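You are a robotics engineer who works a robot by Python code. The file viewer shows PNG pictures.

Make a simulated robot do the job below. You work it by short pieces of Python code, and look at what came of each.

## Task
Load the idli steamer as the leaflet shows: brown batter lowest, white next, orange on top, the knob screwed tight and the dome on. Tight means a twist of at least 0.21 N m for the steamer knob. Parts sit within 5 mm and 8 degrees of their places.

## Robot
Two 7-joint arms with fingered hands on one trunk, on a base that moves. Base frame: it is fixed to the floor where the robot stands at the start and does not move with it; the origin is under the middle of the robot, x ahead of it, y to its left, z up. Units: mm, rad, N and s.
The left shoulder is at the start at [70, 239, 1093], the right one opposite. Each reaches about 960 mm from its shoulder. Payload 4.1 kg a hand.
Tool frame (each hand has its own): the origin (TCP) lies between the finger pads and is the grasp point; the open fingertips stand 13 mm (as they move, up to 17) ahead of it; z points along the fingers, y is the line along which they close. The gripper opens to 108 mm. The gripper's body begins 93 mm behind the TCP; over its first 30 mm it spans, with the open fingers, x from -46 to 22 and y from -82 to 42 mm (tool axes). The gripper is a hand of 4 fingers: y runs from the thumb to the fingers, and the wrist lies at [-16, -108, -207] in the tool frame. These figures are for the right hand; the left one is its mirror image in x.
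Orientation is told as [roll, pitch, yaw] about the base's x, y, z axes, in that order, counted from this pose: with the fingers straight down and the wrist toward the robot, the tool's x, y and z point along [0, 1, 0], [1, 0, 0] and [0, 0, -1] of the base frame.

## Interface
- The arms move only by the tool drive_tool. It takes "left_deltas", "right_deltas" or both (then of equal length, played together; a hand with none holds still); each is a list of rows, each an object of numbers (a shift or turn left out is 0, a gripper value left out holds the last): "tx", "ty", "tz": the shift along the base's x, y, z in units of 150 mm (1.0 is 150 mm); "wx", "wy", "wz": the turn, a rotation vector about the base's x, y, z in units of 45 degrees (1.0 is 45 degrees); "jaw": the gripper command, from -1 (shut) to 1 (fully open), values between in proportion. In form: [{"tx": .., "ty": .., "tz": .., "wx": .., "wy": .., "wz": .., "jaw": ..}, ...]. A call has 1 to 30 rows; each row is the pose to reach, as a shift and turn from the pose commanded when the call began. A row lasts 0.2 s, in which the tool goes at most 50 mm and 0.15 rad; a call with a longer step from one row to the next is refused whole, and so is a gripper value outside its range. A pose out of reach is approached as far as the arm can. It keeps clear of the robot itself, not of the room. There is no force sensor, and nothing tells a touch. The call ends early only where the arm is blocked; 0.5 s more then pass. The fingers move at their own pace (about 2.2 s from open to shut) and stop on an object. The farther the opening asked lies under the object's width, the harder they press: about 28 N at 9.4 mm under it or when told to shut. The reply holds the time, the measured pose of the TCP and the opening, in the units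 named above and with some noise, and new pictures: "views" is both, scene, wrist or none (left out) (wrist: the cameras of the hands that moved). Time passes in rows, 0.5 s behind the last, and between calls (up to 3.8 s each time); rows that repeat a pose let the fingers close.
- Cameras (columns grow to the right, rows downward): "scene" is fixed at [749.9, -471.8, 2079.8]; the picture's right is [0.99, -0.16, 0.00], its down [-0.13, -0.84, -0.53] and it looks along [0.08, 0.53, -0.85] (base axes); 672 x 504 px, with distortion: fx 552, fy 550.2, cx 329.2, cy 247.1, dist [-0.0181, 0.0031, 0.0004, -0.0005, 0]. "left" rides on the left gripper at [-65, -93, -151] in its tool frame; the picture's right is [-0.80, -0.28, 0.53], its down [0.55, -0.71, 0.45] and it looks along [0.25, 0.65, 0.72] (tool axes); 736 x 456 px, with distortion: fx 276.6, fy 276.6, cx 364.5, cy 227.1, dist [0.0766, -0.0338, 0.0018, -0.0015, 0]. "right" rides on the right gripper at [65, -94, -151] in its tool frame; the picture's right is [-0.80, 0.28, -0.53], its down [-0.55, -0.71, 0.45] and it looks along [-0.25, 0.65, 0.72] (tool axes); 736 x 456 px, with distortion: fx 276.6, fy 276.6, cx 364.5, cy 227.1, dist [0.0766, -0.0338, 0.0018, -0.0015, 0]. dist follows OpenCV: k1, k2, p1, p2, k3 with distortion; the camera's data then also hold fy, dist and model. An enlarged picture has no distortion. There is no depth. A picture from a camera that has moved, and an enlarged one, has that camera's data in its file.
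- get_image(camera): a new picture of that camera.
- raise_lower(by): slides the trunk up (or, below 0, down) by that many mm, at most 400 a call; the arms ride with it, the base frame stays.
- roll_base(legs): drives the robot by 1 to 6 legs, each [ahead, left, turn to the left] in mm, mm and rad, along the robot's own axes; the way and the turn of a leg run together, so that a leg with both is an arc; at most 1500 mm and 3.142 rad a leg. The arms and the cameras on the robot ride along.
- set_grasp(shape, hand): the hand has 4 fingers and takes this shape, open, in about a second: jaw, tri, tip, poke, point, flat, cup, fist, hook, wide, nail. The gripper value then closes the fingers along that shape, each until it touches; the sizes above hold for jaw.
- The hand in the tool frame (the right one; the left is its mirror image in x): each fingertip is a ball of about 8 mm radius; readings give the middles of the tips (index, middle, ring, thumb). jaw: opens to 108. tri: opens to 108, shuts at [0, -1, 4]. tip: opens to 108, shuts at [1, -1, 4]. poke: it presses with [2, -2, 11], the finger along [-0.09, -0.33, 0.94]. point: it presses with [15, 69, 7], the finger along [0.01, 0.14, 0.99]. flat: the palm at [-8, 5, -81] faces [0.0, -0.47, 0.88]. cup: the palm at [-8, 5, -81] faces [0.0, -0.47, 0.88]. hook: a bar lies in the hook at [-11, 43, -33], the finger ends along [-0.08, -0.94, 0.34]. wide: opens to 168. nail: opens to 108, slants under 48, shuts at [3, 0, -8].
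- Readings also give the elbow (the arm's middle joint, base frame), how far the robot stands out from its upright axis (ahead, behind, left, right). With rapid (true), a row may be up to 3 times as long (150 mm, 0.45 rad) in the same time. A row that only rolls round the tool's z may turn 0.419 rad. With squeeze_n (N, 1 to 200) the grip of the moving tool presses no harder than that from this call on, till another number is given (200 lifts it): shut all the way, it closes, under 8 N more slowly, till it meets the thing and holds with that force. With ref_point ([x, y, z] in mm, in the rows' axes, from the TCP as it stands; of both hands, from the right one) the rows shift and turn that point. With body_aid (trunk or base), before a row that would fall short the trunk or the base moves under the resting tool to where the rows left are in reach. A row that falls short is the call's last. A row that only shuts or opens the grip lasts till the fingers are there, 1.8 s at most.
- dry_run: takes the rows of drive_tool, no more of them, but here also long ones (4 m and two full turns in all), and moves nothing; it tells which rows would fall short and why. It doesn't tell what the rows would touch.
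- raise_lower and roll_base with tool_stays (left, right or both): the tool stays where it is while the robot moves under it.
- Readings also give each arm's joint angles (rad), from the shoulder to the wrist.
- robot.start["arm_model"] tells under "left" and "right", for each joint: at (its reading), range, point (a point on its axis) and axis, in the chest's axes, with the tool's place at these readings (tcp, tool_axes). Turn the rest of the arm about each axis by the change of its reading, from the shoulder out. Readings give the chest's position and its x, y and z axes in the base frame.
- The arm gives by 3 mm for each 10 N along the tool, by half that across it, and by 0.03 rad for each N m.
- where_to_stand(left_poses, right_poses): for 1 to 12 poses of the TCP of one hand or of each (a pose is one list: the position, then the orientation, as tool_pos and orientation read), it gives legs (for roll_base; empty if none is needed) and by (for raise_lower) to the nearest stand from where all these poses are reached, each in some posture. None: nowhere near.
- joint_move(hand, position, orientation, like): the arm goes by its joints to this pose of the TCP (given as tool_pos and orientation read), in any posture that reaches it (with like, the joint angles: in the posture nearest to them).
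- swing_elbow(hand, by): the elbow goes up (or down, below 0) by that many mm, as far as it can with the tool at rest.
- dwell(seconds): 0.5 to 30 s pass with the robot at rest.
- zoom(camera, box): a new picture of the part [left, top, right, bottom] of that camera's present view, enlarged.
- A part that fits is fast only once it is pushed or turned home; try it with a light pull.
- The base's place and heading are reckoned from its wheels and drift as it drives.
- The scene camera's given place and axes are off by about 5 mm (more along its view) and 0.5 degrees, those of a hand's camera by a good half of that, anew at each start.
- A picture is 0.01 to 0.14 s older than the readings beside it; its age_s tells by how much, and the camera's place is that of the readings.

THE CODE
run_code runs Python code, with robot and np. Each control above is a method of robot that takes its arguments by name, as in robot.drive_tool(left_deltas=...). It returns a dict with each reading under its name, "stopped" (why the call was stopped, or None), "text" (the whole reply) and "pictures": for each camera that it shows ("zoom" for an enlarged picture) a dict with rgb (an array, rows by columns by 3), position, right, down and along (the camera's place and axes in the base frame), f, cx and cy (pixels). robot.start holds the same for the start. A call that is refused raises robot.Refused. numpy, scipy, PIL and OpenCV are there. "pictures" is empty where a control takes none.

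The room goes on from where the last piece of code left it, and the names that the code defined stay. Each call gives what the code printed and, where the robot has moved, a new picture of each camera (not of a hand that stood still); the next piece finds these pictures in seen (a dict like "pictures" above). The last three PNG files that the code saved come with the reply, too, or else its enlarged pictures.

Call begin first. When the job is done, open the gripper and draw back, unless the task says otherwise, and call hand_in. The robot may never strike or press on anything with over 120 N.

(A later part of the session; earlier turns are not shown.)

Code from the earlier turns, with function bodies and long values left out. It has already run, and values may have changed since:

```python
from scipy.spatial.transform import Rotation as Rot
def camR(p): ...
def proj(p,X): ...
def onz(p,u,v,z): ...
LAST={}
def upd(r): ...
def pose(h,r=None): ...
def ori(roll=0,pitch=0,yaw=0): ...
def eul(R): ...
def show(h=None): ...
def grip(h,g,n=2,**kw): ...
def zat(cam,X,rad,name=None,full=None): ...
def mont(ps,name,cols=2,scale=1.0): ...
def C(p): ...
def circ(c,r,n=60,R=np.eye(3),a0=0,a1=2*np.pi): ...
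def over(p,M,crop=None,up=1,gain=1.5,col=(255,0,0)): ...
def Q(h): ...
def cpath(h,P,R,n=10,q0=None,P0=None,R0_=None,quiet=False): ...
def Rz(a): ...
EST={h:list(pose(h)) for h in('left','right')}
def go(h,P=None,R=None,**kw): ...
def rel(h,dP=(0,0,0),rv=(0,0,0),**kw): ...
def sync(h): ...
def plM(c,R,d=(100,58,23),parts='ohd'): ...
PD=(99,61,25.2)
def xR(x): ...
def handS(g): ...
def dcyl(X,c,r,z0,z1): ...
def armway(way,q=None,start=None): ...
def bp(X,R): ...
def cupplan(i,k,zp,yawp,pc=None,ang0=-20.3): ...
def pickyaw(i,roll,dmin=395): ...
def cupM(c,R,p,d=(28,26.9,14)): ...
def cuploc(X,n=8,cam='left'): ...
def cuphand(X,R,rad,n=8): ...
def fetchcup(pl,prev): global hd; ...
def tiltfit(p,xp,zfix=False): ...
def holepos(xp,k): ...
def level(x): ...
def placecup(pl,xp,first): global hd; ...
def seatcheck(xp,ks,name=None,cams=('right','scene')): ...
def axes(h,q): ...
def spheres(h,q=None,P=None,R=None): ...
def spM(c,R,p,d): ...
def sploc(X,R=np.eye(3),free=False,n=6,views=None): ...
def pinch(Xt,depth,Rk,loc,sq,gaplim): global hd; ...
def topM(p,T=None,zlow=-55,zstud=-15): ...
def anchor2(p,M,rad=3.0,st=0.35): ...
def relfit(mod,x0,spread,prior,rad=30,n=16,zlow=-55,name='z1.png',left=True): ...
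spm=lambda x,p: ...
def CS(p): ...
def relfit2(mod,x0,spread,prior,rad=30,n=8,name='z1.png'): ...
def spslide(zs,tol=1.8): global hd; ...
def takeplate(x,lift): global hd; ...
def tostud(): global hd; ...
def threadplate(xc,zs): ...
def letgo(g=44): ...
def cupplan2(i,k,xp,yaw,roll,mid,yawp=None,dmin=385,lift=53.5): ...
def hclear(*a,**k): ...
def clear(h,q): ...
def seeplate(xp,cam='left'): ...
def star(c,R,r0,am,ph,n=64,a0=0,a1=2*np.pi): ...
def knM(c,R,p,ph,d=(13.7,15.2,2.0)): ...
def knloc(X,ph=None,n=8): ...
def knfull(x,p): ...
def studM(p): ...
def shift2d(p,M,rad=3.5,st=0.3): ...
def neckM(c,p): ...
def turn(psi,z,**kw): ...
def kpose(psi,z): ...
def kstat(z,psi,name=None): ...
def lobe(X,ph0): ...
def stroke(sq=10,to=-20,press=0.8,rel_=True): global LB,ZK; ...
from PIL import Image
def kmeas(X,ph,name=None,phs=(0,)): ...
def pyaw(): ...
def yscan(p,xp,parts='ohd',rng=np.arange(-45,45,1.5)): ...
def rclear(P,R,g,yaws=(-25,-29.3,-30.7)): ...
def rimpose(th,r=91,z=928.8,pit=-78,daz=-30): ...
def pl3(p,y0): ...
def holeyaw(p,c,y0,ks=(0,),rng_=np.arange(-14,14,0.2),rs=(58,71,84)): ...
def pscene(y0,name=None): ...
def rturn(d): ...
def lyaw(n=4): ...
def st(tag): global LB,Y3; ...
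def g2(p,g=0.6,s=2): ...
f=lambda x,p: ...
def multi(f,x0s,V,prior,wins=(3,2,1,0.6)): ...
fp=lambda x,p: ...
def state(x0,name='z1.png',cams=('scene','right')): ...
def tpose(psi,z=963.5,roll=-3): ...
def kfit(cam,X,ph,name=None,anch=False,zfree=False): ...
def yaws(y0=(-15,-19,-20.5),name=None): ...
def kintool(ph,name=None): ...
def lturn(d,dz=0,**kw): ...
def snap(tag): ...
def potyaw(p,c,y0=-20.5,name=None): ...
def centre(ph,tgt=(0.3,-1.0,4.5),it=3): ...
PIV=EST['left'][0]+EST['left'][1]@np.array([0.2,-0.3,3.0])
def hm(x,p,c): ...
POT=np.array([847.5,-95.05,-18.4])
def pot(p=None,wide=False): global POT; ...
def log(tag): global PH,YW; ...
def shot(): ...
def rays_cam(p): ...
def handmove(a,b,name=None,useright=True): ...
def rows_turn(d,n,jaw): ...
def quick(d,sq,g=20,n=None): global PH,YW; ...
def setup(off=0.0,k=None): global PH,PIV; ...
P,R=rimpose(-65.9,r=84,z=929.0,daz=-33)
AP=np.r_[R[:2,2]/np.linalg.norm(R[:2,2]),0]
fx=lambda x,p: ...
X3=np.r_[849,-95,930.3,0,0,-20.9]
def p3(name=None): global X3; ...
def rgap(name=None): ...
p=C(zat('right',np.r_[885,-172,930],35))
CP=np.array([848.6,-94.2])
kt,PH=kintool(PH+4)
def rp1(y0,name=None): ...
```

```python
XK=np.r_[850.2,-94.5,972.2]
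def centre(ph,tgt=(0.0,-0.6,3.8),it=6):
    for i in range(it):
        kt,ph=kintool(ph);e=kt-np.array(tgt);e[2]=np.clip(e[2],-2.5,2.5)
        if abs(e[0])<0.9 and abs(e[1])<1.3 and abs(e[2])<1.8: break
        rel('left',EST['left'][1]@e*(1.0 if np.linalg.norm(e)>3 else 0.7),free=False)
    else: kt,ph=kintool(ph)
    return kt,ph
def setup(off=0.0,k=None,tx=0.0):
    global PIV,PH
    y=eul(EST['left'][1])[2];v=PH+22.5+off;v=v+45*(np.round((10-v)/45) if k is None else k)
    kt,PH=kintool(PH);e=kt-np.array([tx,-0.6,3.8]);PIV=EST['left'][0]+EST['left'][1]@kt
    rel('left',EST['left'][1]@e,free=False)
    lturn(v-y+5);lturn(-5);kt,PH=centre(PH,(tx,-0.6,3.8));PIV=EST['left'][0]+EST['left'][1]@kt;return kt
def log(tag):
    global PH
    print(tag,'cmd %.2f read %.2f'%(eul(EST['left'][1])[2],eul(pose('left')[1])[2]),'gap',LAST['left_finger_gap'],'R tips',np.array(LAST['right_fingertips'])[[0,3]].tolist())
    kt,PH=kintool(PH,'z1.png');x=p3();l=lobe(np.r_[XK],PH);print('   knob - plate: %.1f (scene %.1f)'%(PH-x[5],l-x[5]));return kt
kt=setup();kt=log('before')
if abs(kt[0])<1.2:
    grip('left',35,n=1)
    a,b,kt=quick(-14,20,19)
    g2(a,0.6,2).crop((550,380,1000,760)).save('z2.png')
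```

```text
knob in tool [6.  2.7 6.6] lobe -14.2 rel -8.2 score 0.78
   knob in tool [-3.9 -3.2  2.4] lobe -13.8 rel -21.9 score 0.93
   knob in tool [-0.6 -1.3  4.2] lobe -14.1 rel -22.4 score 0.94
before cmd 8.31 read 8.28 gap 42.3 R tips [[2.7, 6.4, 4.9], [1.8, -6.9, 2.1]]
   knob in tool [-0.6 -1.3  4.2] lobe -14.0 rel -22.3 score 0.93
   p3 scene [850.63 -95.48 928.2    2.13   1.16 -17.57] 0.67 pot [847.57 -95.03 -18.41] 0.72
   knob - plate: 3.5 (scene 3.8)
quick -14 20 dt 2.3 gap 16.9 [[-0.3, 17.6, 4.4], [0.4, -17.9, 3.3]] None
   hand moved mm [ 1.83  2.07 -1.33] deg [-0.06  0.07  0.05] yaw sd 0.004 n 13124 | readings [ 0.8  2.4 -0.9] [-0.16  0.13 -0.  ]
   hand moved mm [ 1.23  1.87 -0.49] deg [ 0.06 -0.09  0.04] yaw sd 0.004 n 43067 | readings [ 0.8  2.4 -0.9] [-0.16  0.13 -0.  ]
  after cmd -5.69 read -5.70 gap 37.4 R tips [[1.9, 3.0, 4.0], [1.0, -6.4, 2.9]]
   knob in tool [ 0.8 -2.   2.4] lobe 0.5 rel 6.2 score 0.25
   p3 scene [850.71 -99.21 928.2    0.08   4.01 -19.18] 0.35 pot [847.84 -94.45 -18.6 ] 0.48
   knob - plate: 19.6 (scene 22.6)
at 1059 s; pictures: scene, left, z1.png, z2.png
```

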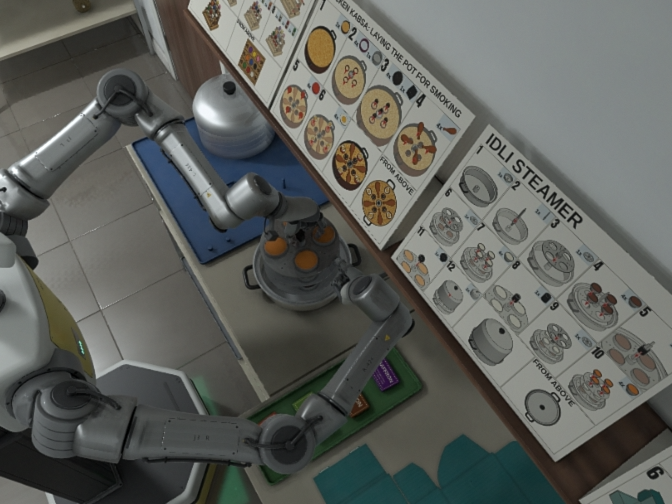

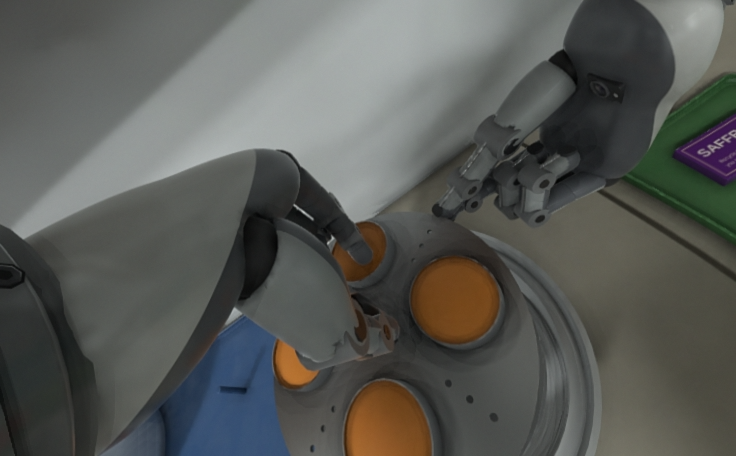

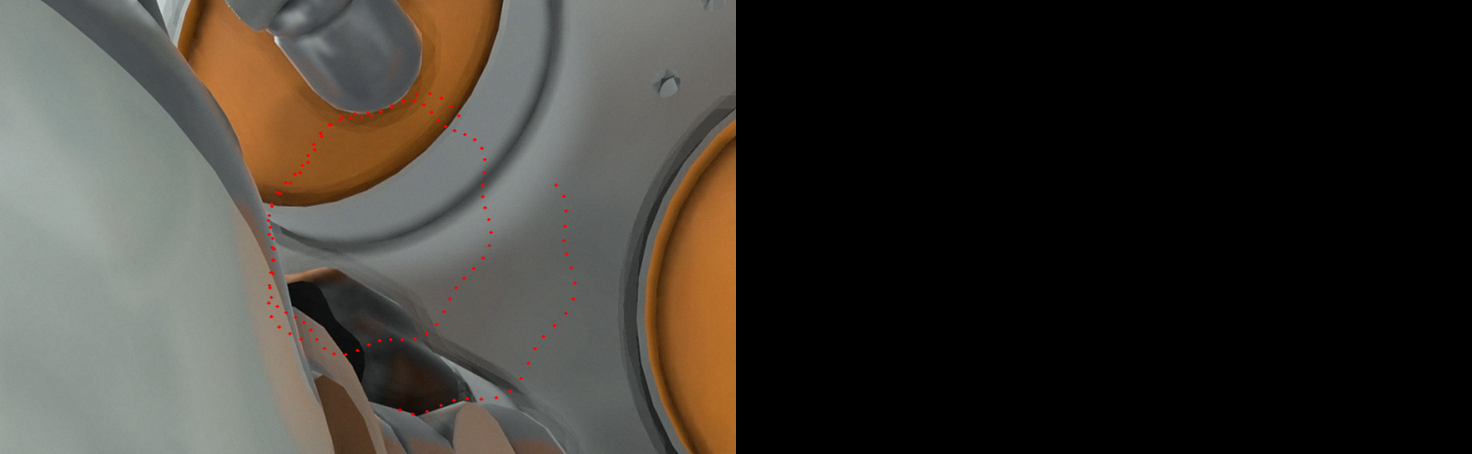

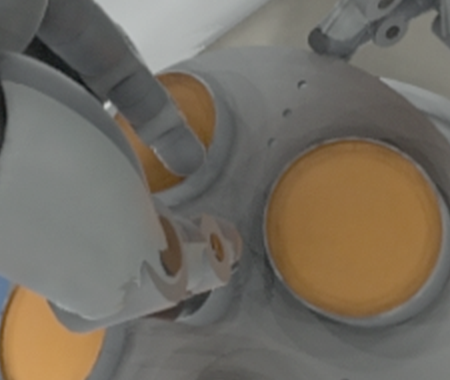

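```python
show('left');show('right');print(LAST['left_fingertips'])
pS=C(zat('scene',np.r_[835,-85,890],150));g2(pS).save('z2.png')
X0=np.array(onz(pS,*proj(pS,np.r_[835,-85,930])[0],930))
starts=[[832+a,-78+b,928.2,tx,ty,y] for a in(-6,-2,2,6) for b in(-6,-2,2,6) for y in(-20,-15) for tx,ty in((-2,-2),(0,0))]
s,x=multi(fx,starts,[pS],[5,5,0.1,3,3,5]);print(round(s,2),x.round(1));X3=x
s,xp=multi(fp,[[x[0]+a,x[1]+b,846,128.5,124.4] for a in(-3,0,3,6,9) for b in(-10,-7,-4,0,3)],[pS],[5,5,0.1,0.7,0.7],wins=(2,1,0.6));print('pot',s,xp)
mont([over(pS,np.vstack([fx(X3,pS),fp(xp,pS)]),None,1,1.7)],'z1.png')
p=C(zat('right',np.r_[835,-85,920],110));g2(p,0.6,2).rotate(180).save('z3.png')
Pm,Rm=pose('left');print((np.r_[x[:2]-[0.9,1.5],930.3]+xR(x)[:,2]*33-Pm)@Rm)
```

```text
left [851.8  -94.21 966.4 ] [-3.15 -0.17 -5.7 ] gap 37.4 tip q [ 1.84  0.63 -1.71  1.81  1.12 -1.07  1.68] elb [ 618.68  255.15 1258.9 ]
right [ 892.04 -171.91  928.2 ] [ -0.8   77.69 -95.42] gap 0.2 tip q [ 1.01  0.83 -0.75  1.13 -1.31  1.36 -1.16] elb [ 560.37 -488.27 1024.7 ]
[[-1.2, 28.3, 5.4], [8.8, -4.3, -51.5], [26.6, -7.8, -61.0], [1.6, -27.9, 3.4]]
0.47 [839.2 -73.  928.2  -0.3   3.2 -12.3]
pot 0.6740272788521364 [841.98 -77.47 846.   128.61 124.43]
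[ 18.75 -13.57   2.08]
at 1060 s; pictures: z2.png, z1.png, z3.png
```

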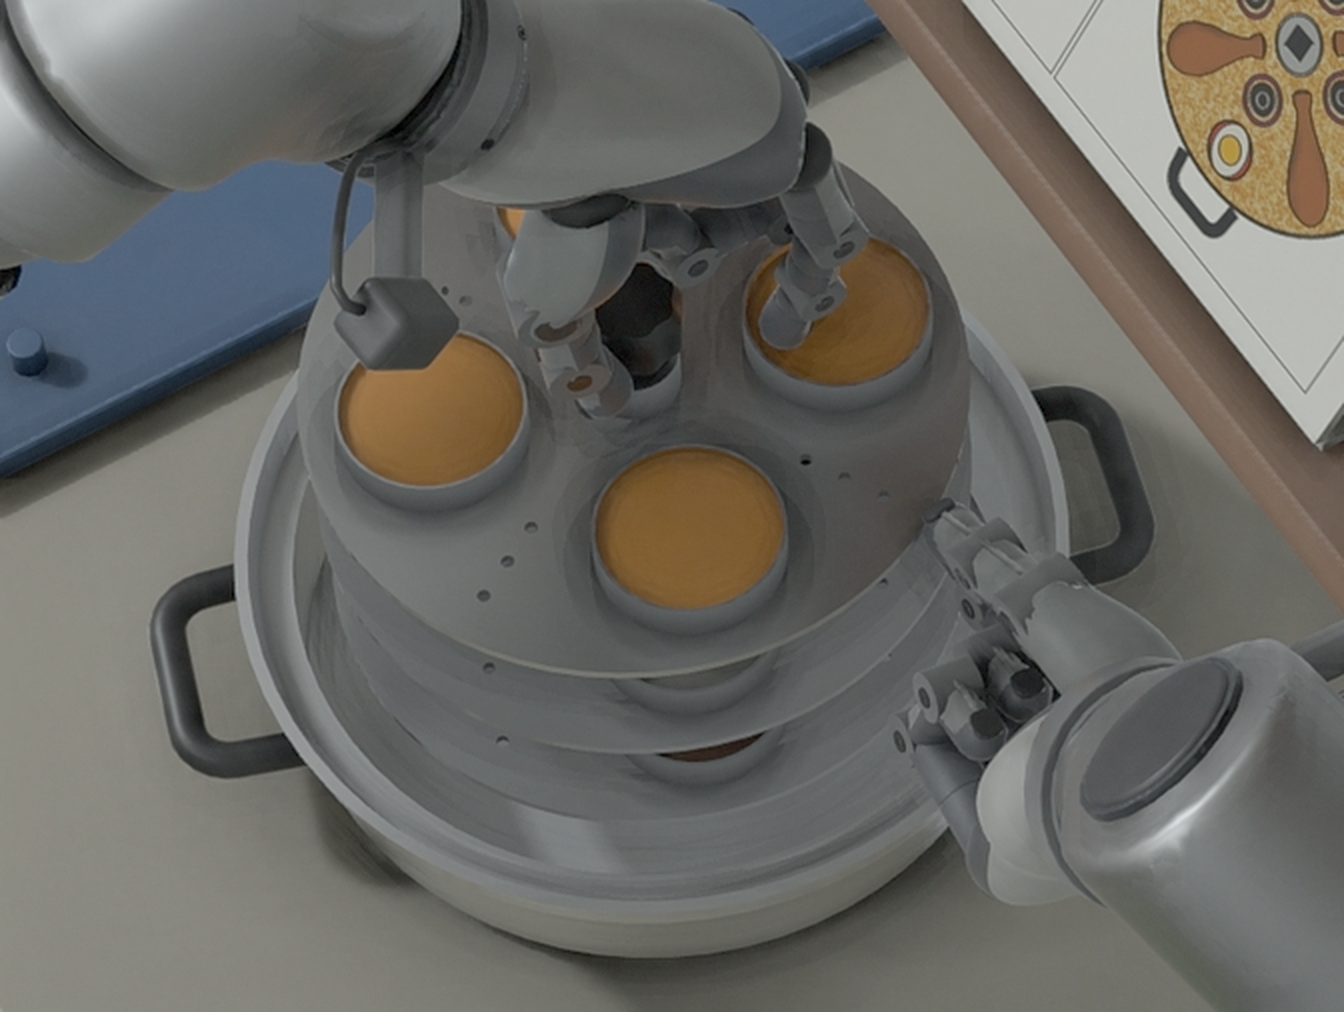

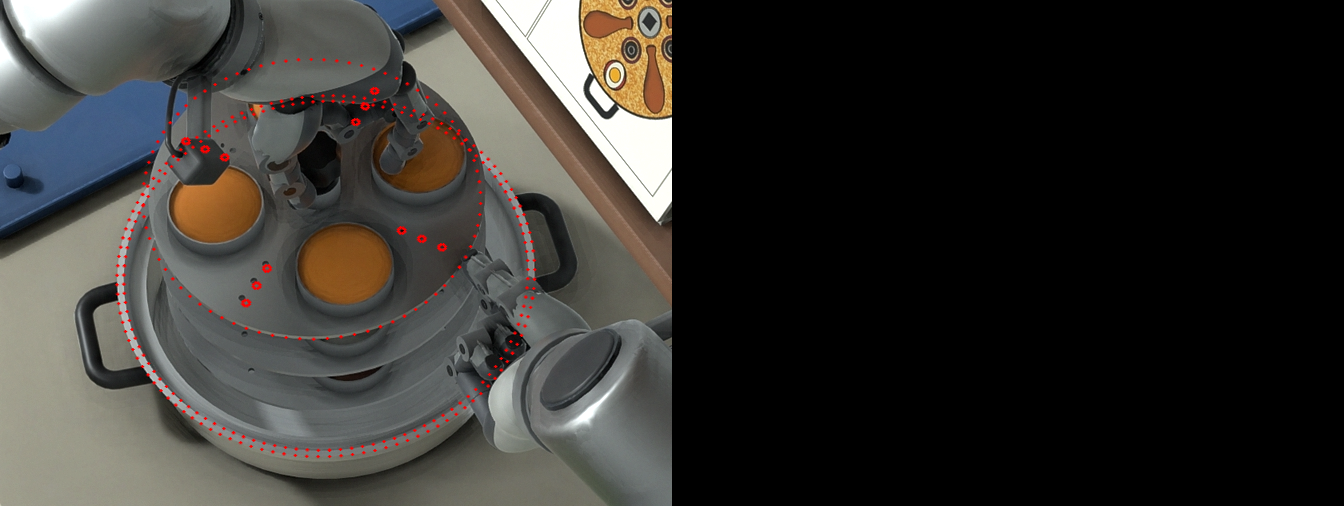

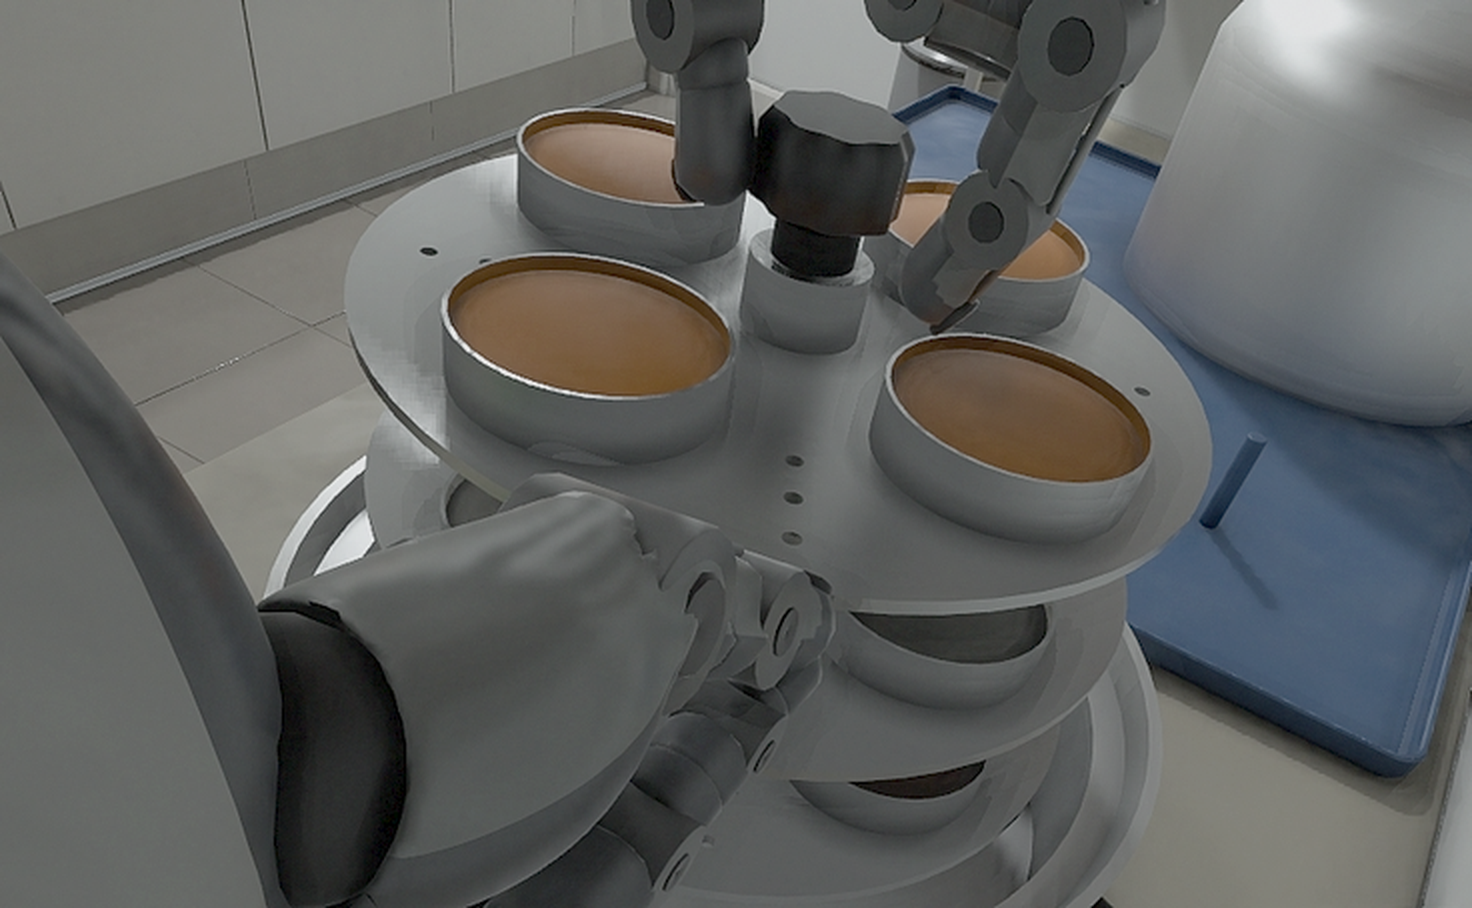

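```python
grip('right',18,n=1)
sync('right');R_=EST['right'][1];AP=np.r_[R_[:2,2]/np.linalg.norm(R_[:2,2]),0]
rel('right',-50*AP,step=8);show('right')
sync('left');d=-EST['left'][1][:,0].copy();d[2]=0
rel('left',d*7,step=1.4);rel('left',d*3+[0,0,45],step=5);show('left')
M,xp,V=state(np.r_[842,-76,930.3,0,0,-14])
POT[:2]=xp[:2];print(pot(wide=True));CP=xp[:2]+[1.0,1.0];X3=M[0].copy()
YW=yaws((-19,-17,M[1][5]),name='z2.png')
p=C(zat('right',np.r_[CP,890],110));g2(p,0.5,2).rotate(180).save('z3.png')
```

```text
right [ 885.46 -224.53  927.6 ] [ -0.63  77.64 -95.19] gap 16.5 tip q [ 0.98  0.9  -0.72  1.11 -1.27  1.4  -1.24] elb [ 542.65 -513.88 1024.3 ]
left [ 851.9  -104.47 1010.3 ] [-3.15 -0.17 -5.7 ] gap 37.8 tip q [ 1.91  0.63 -1.67  1.78  1.23 -1.09  1.63] elb [ 610.68  246.05 1283.3 ]
scene 0.76 [843.1 -75.7 928.5  -0.    0.2 -16.5]
right 0.72 [844.4 -76.2 930.4  -0.1   0.1 -16.7]
pot 0.71 [842.   -77.49 846.   128.62 124.45]
(array([841.86, -77.61, -18.  ]), np.float64(0.75))
   p3 [844.2 -76.  930.4  -0.    0.  -17. ] yaws [-18.6 -18.8 -16.4] s [0.83, 0.92, 1.7]
at 1067 s; pictures: scene, right, left, z1.png, z2.png, z3.png
```

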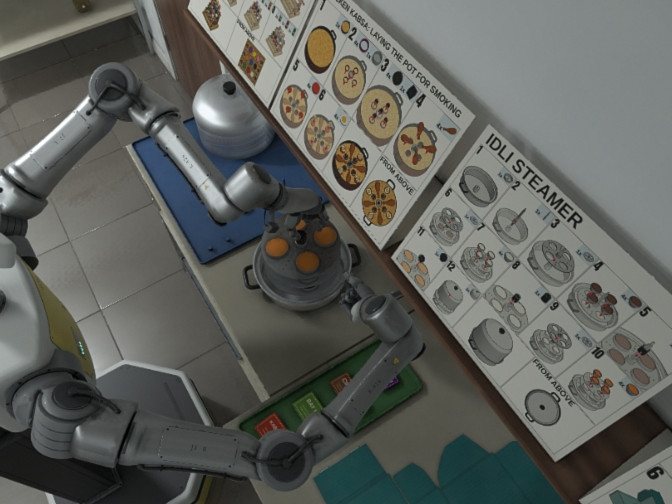

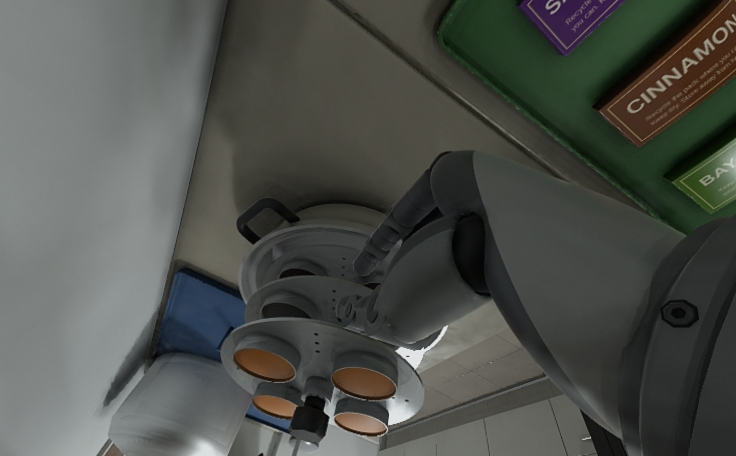

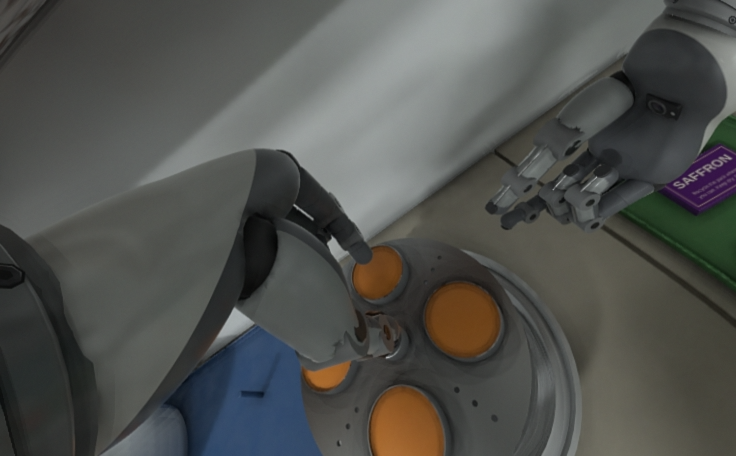

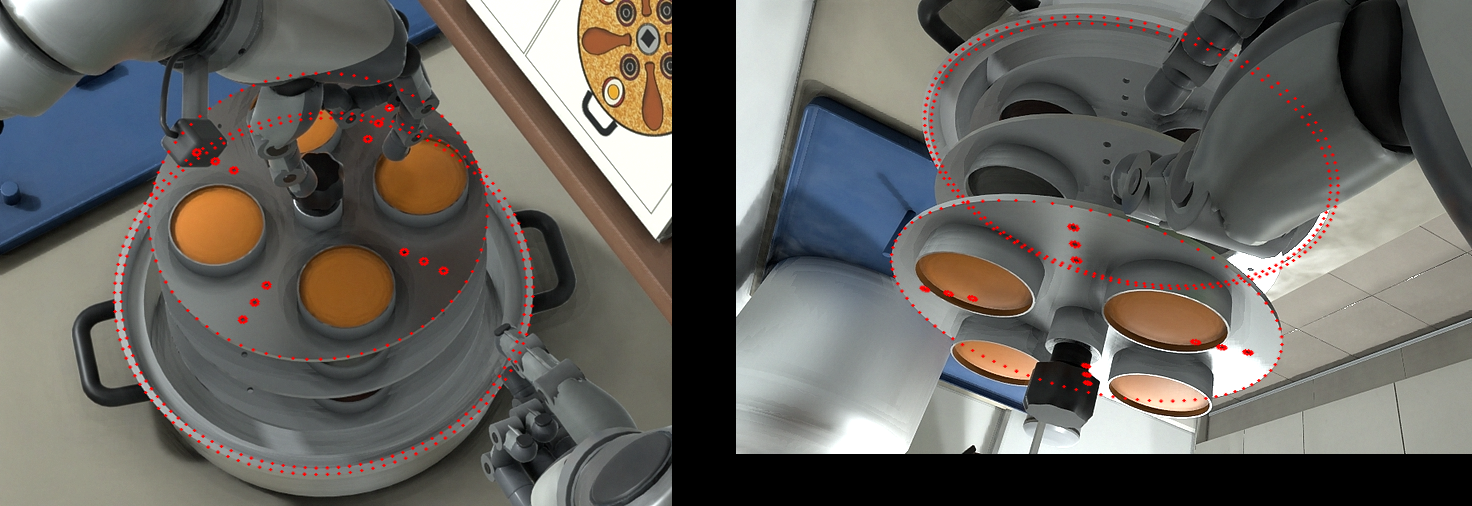

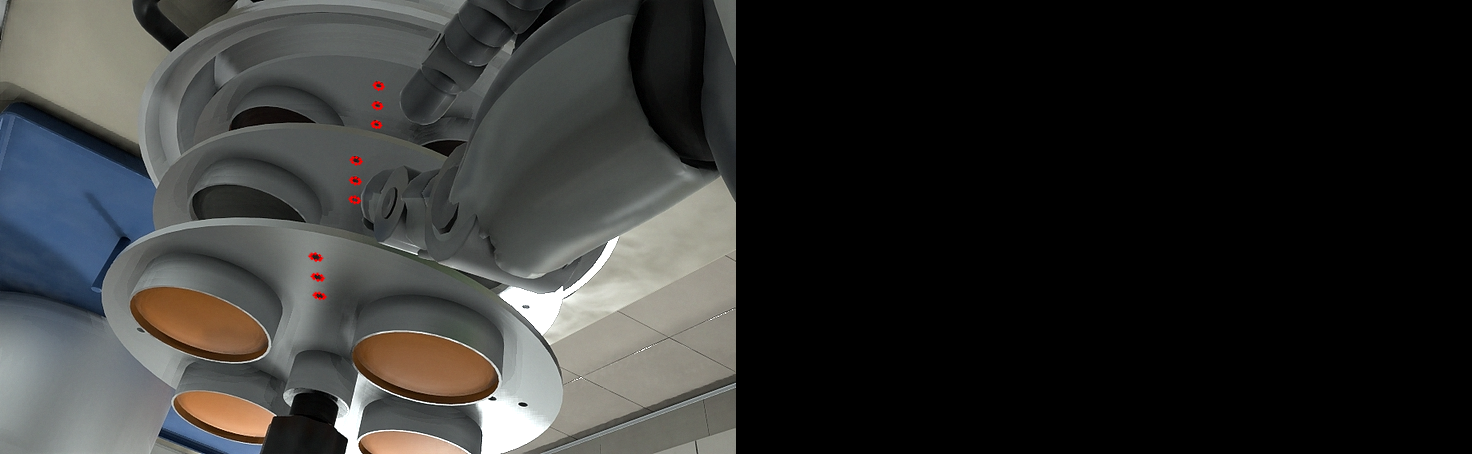

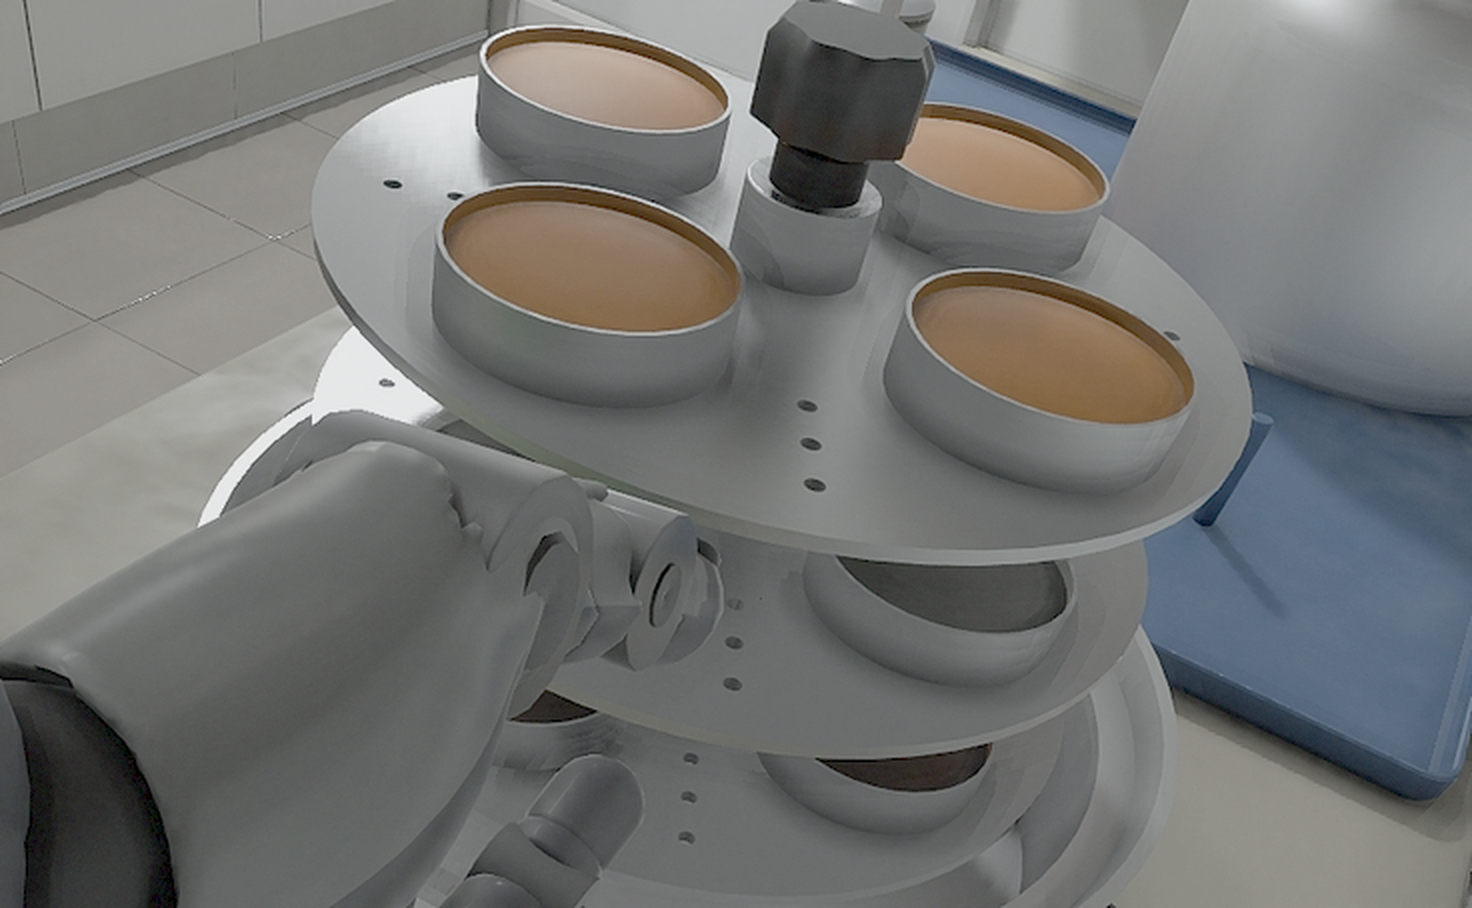

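```python
rel('right',-55*AP,step=20);show('right')
POT0=np.array([857.0,-121.3]);dP=POT0-POT[:2];dn=np.r_[dP/np.linalg.norm(dP),0];az=np.degrees(np.arctan2(-dn[1],-dn[0]));print(dP,az)
grip('left',60,n=1);ft=np.array(LAST['left_fingertips'])[[0,3]];print(ft)
def lclear(P,R,g,c,yaw3=-17):
    S=handS(g);X=P+S[:,:3]@R.T;r=S[:,3];o={};c=np.r_[c[:2],0]
    o['stack']=(np.minimum(dcyl(X,c,99,840,931),dcyl(X,c,88,840,945))-r).min();o['knob']=(dcyl(X,c,17,930,973)-r).min()
    o['pot']=(dcyl(X,c,128.6,780,847)-r).min();o['table']=(X[:,2]-r-795).min()
    h=hclear(P,R,g,skip=('rod','pot'));o['shelf']=h['shelf'];o['wall']=h['wall']
    if 'dome' in h: o['dome']=h['dome']
    return {k:round(float(v)) for k,v in o.items()}
R=Rz(az-90)@ori(-25,0,0);l=R@(ft[0]-ft[1]);R=Rz(az-90-np.degrees(np.arctan2(l[1],l[0])))@R;mid=ft.mean(0);hb=np.linalg.norm(ft[0]-ft[1])/2
def pp(s,z=829): return np.r_[POT[:2],z]-dn*(np.sqrt((128.6+8)**2-hb**2)+s)-R@mid
RP=R.copy();P1=pp(10,1010);P2=pp(10);print(P1,P2,eul(R),lclear(P2,R,60,CP),lclear(P1,R,60,CP))
sync('left');Pa,Ra=EST['left'];rv=Rot.from_matrix(R@Ra.T).as_rotvec()
print([lclear(Pa+(P1-Pa)*s,Rot.from_rotvec(rv*s).as_matrix()@Ra,60,CP) for s in(0,0.3,0.6)])
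print([lclear(P1+(P2-P1)*s,R,60,CP) for s in(0.3,0.5,0.7,0.85)])
print(armway([(P1,R),(P2,R),(P2+dn*60,R)]))
Image.fromarray(zat('scene',np.r_[810,40,830],90)['rgb']).save('z1.png')
```

```text
right [ 881.14 -277.44  926.7 ] [ -0.63  77.64 -95.19] gap 16.5 tip q [ 0.95  0.96 -0.7   1.06 -1.23  1.45 -1.33] elb [ 526.52 -528.33 1030.3 ]
[ 15.14 -43.69] 109.117280188351
[[ -0.2  36.2   5. ]
 [  4.5 -37.9   3.1]]
[ 796.4    56.16 1014.58] [796.4   56.16 833.58] [-25.     0.    23.03] {'stack': 36, 'knob': 129, 'pot': 6, 'table': 26, 'shelf': 218, 'wall': 226, 'dome': 241} {'stack': 78, 'knob': 123, 'pot': 156, 'table': 207, 'shelf': 103, 'wall': 226, 'dome': 289}
[{'stack': 53, 'knob': 31, 'pot': 151, 'table': 203, 'shelf': 47, 'wall': 161, 'dome': 450}, {'stack': 54, 'knob': 32, 'pot': 152, 'table': 204, 'shelf': 72, 'wall': 179, 'dome': 399}, {'stack': 55, 'knob': 61, 'pot': 153, 'table': 205, 'shelf': 84, 'wall': 198, 'dome': 348}]
[{'stack': 43, 'knob': 117, 'pot': 103, 'table': 153, 'shelf': 148, 'wall': 226, 'dome': 266}, {'stack': 35, 'knob': 118, 'pot': 67, 'table': 117, 'shelf': 167, 'wall': 226, 'dome': 253}, {'stack': 35, 'knob': 125, 'pot': 32, 'table': 81, 'shelf': 185, 'wall': 226, 'dome': 245}, {'stack': 35, 'knob': 135, 'pot': 9, 'table': 54, 'shelf': 201, 'wall': 226, 'dome': 242}]
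(array([ 1.41,  0.82, -1.74,  2.07,  0.49, -1.18,  2.49]), array([ 53., 166.,  59., 207.]), np.float64(0.0))
at 1069 s; pictures: scene, right, left, z1.png
```

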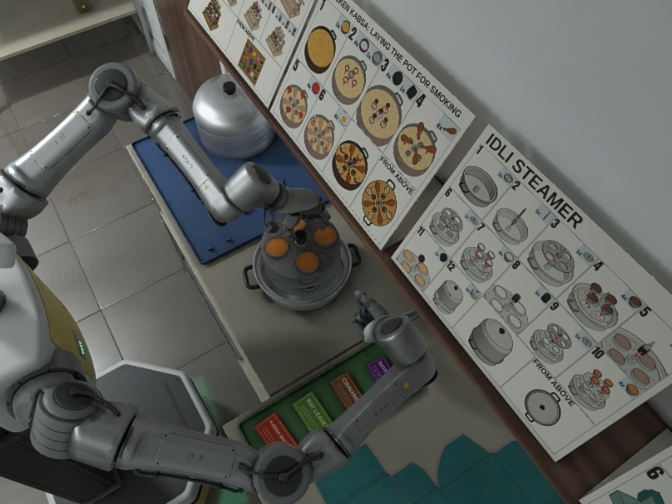

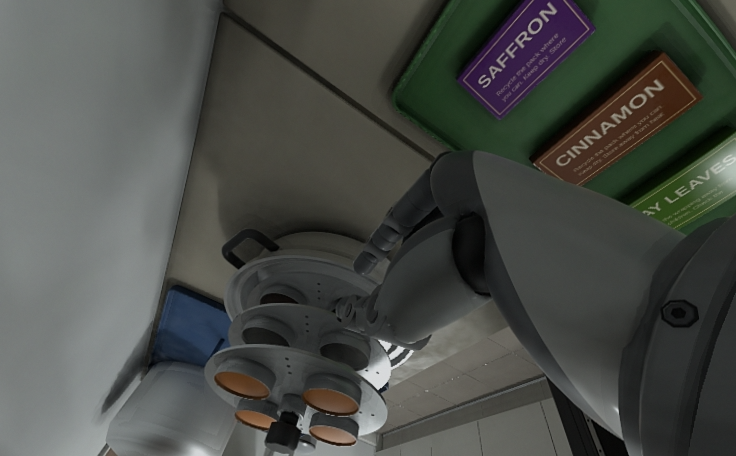

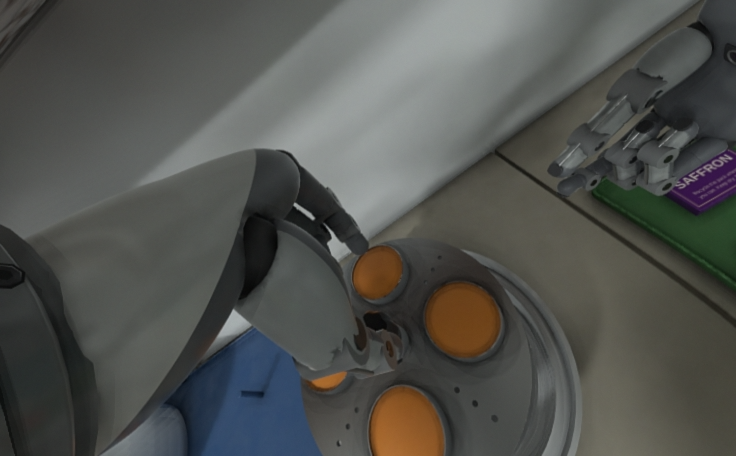

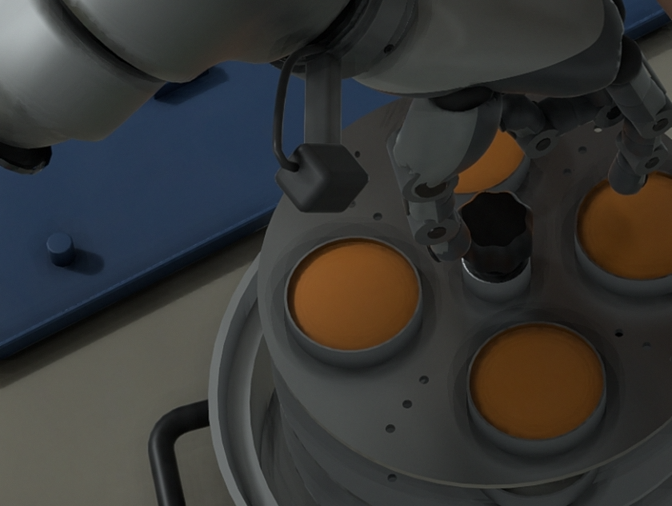

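```python
go('left',pp(18,1010),RP,step=25);go('left',pp(18,880),RP,step=25);go('left',pp(14,829),RP,step=12);show('left');print(pp(14,829),clear('left',Q('left')))
p=C(zat('left',np.r_[POT[:2],829]-dn*120,70));Pm,Rm=pose('left');fb=np.array(LAST['left_fingertips'])[[0,3]]@Rm.T+Pm;print(fb,np.linalg.norm(fb[:,:2]-POT[:2],axis=1))
mont([over(p,np.vstack([circ(np.r_[POT[:2],846],128.6,200)]+[circ(t,8,20,camR(p)) for t in fb]),None,1,1.8)],'z1.png')
```

```text
left [796.83  60.35 833.1 ] [-25.15   0.23  23.12] gap 57.3 tip q [ 1.38  0.98 -1.77  2.18  0.42 -1.14  2.48] elb [ 570.92  421.86 1129.5 ]
[795.09  59.94 833.58] [225. 225.  59. 319.]
[[831.01  72.44 828.51]
 [760.87  48.   828.53]] [150.44 149.45]
at 1074 s; pictures: scene, left, z1.png
```

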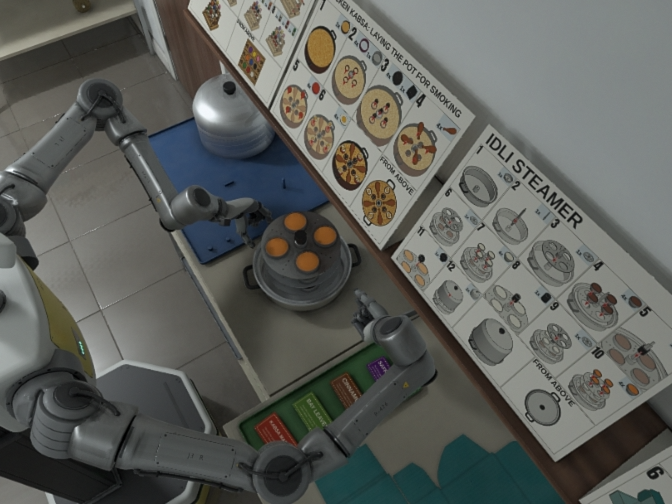

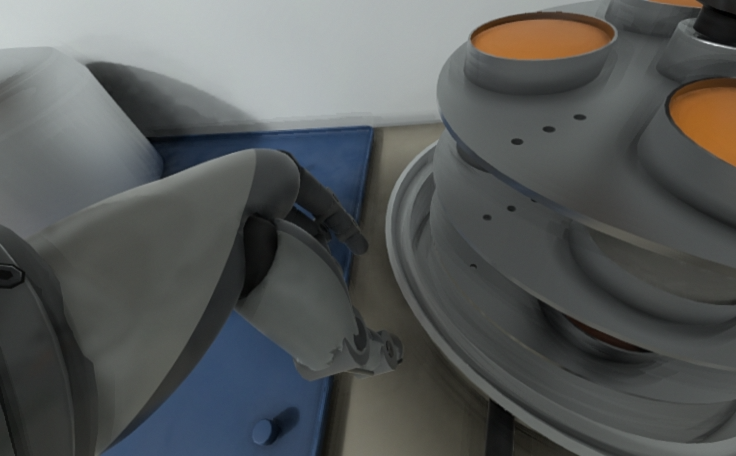

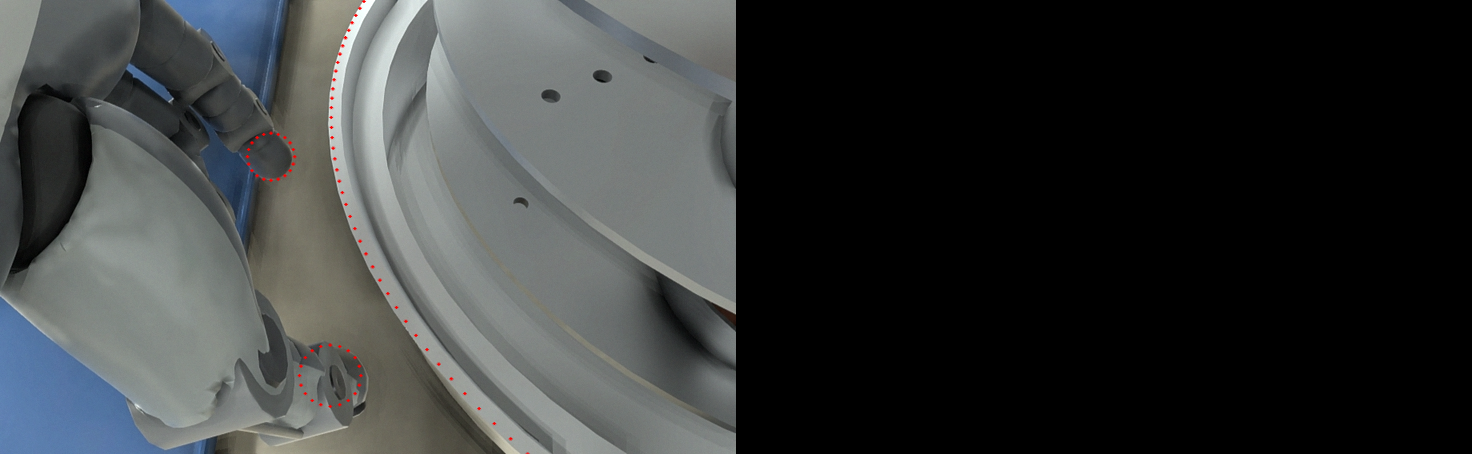

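```python
def pushstep(s,dirn=None):
    global POT
    dirn=dn if dirn is None else dirn;old=POT.copy();rel('left',dirn*s,step=2.5,free=False)
    Pm,Rm=pose('left');fb=np.array(LAST['left_fingertips'])[[0,3]]@Rm.T+Pm
    best=None;p=C(zat('scene',np.r_[POT[:2],850],160))
    g=lambda x,p:np.vstack([circ([x[0],x[1],846],128.6,120),circ([x[0],x[1],846],124.43,120),hm([x[2]],p,x[:2])])
    sc,POT=multi(g,[np.r_[old[:2]+dirn[:2]*t,old[2]] for t in np.arange(0,s+1,2.0)],[p],[5,5,3],wins=(2,1,0.6))
    print('pot',POT.round(1),'%.2f'%sc,'to go',(POT0-POT[:2]).round(1),'balls r',np.linalg.norm(fb[:,:2]-POT[:2],axis=1).round(1),'read-cmd',(Pm-EST['left'][0]).round(1),np.array(LAST['left_fingertips'])[[0,3],0]);return p
p=pushstep(14);p=pushstep(8);p=pushstep(10)
g2(p,0.6,1.4).save('z1.png')
```

```text
pot [842.  -77.6 -18. ] 0.75 to go [ 15.  -43.7] balls r [136.6 136.4] read-cmd [-0.5 -0.2 -0.2] [-0.2  4.5]
pot [842.  -77.6 -18. ] 0.75 to go [ 15.  -43.7] balls r [131.5 131. ] read-cmd [-0.8  2.5 -1.4] [-0.2  3.4]
pot [844.4 -82.6 -17.7] 0.76 to go [ 12.6 -38.7] balls r [130.3 130.7] read-cmd [-2.6  5.5 -3.2] [-0.1  4.1]
at 1079 s; pictures: scene, left, z1.png
```

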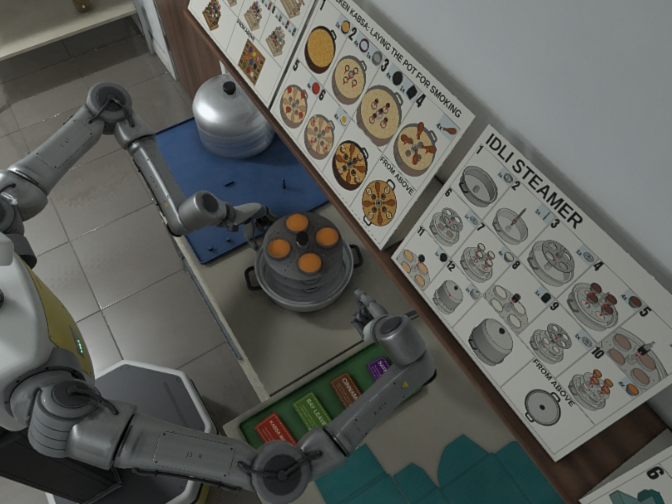

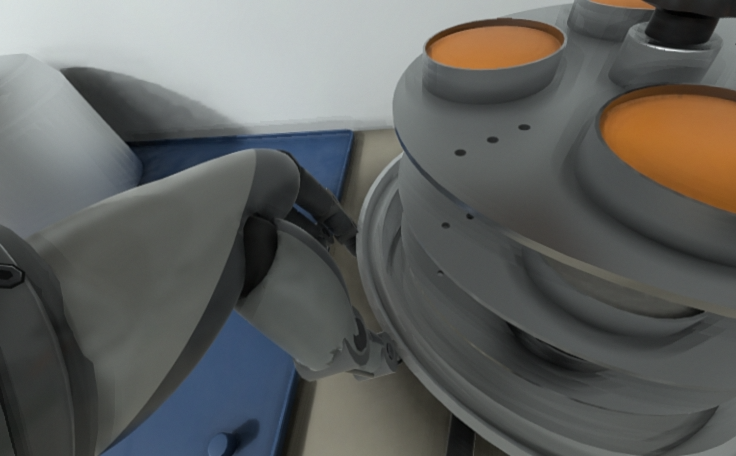

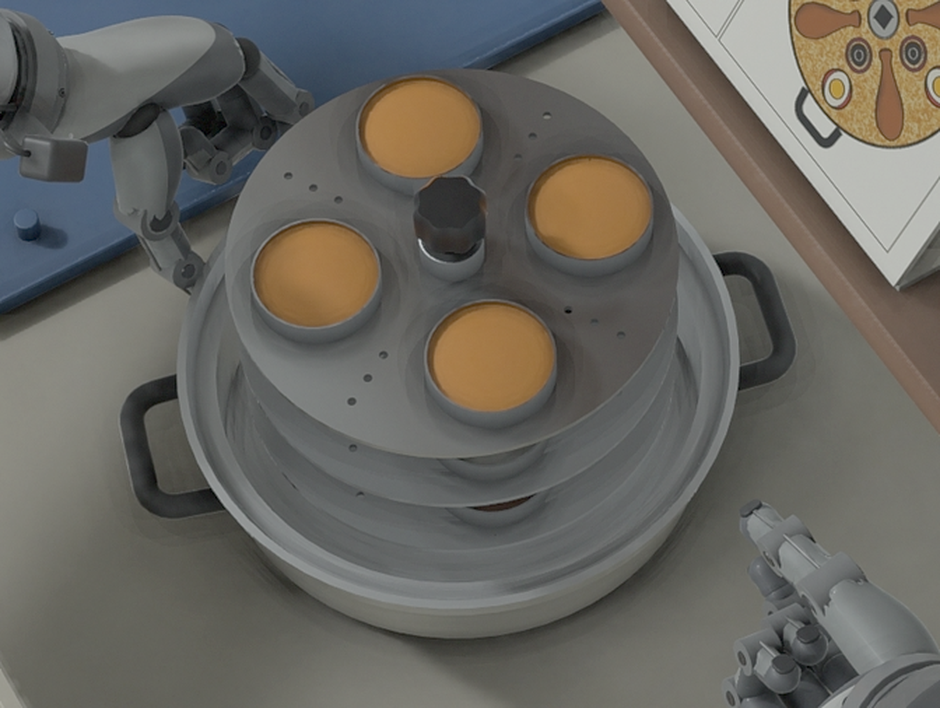

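```python
for i in range(4):
    e=POT0-POT[:2];L=np.linalg.norm(e)
    if L<1.5 or e@dn[:2]<1.0: break
    p=pushstep(min(L,14),np.r_[e/L,0] if L>5 else dn)
B0=shot();upd(robot.dwell(seconds=2));B1=shot();print((B1['pose'][0]-B0['pose'][0]).round(2))
rel('left',-dn*22,step=4,free=False);print('read-cmd',(pose('left')[0]-EST['left'][0]).round(1))
print(pot());g2(C(zat('scene',np.r_[POT[:2],870],160)),0.6,1.4).save('z1.png')
```

```text
pot [850.2 -95.5 -17. ] 0.75 to go [  6.8 -25.8] balls r [130.9 130.1] read-cmd [-1.4  5.1 -1.9] [1.2 4.1]
pot [ 855.6 -108.2  -16.5] 0.76 to go [  1.4 -13.1] balls r [130.7 130.8] read-cmd [-1.3  5.4 -2.3] [1.2 4.1]
pot [ 859.4 -120.   -16.9] 0.71 to go [-2.4 -1.3] balls r [128.4 128.5] read-cmd [-2.1  3.  -3. ] [2.2 3.7]
[ 0.09 -0.04  0.1 ]
read-cmd [-2.3 -0.9  0.5]
(array([ 859.44, -119.97,  -15.23]), np.float64(0.73))
at 1088 s; pictures: scene, left, z1.png
```

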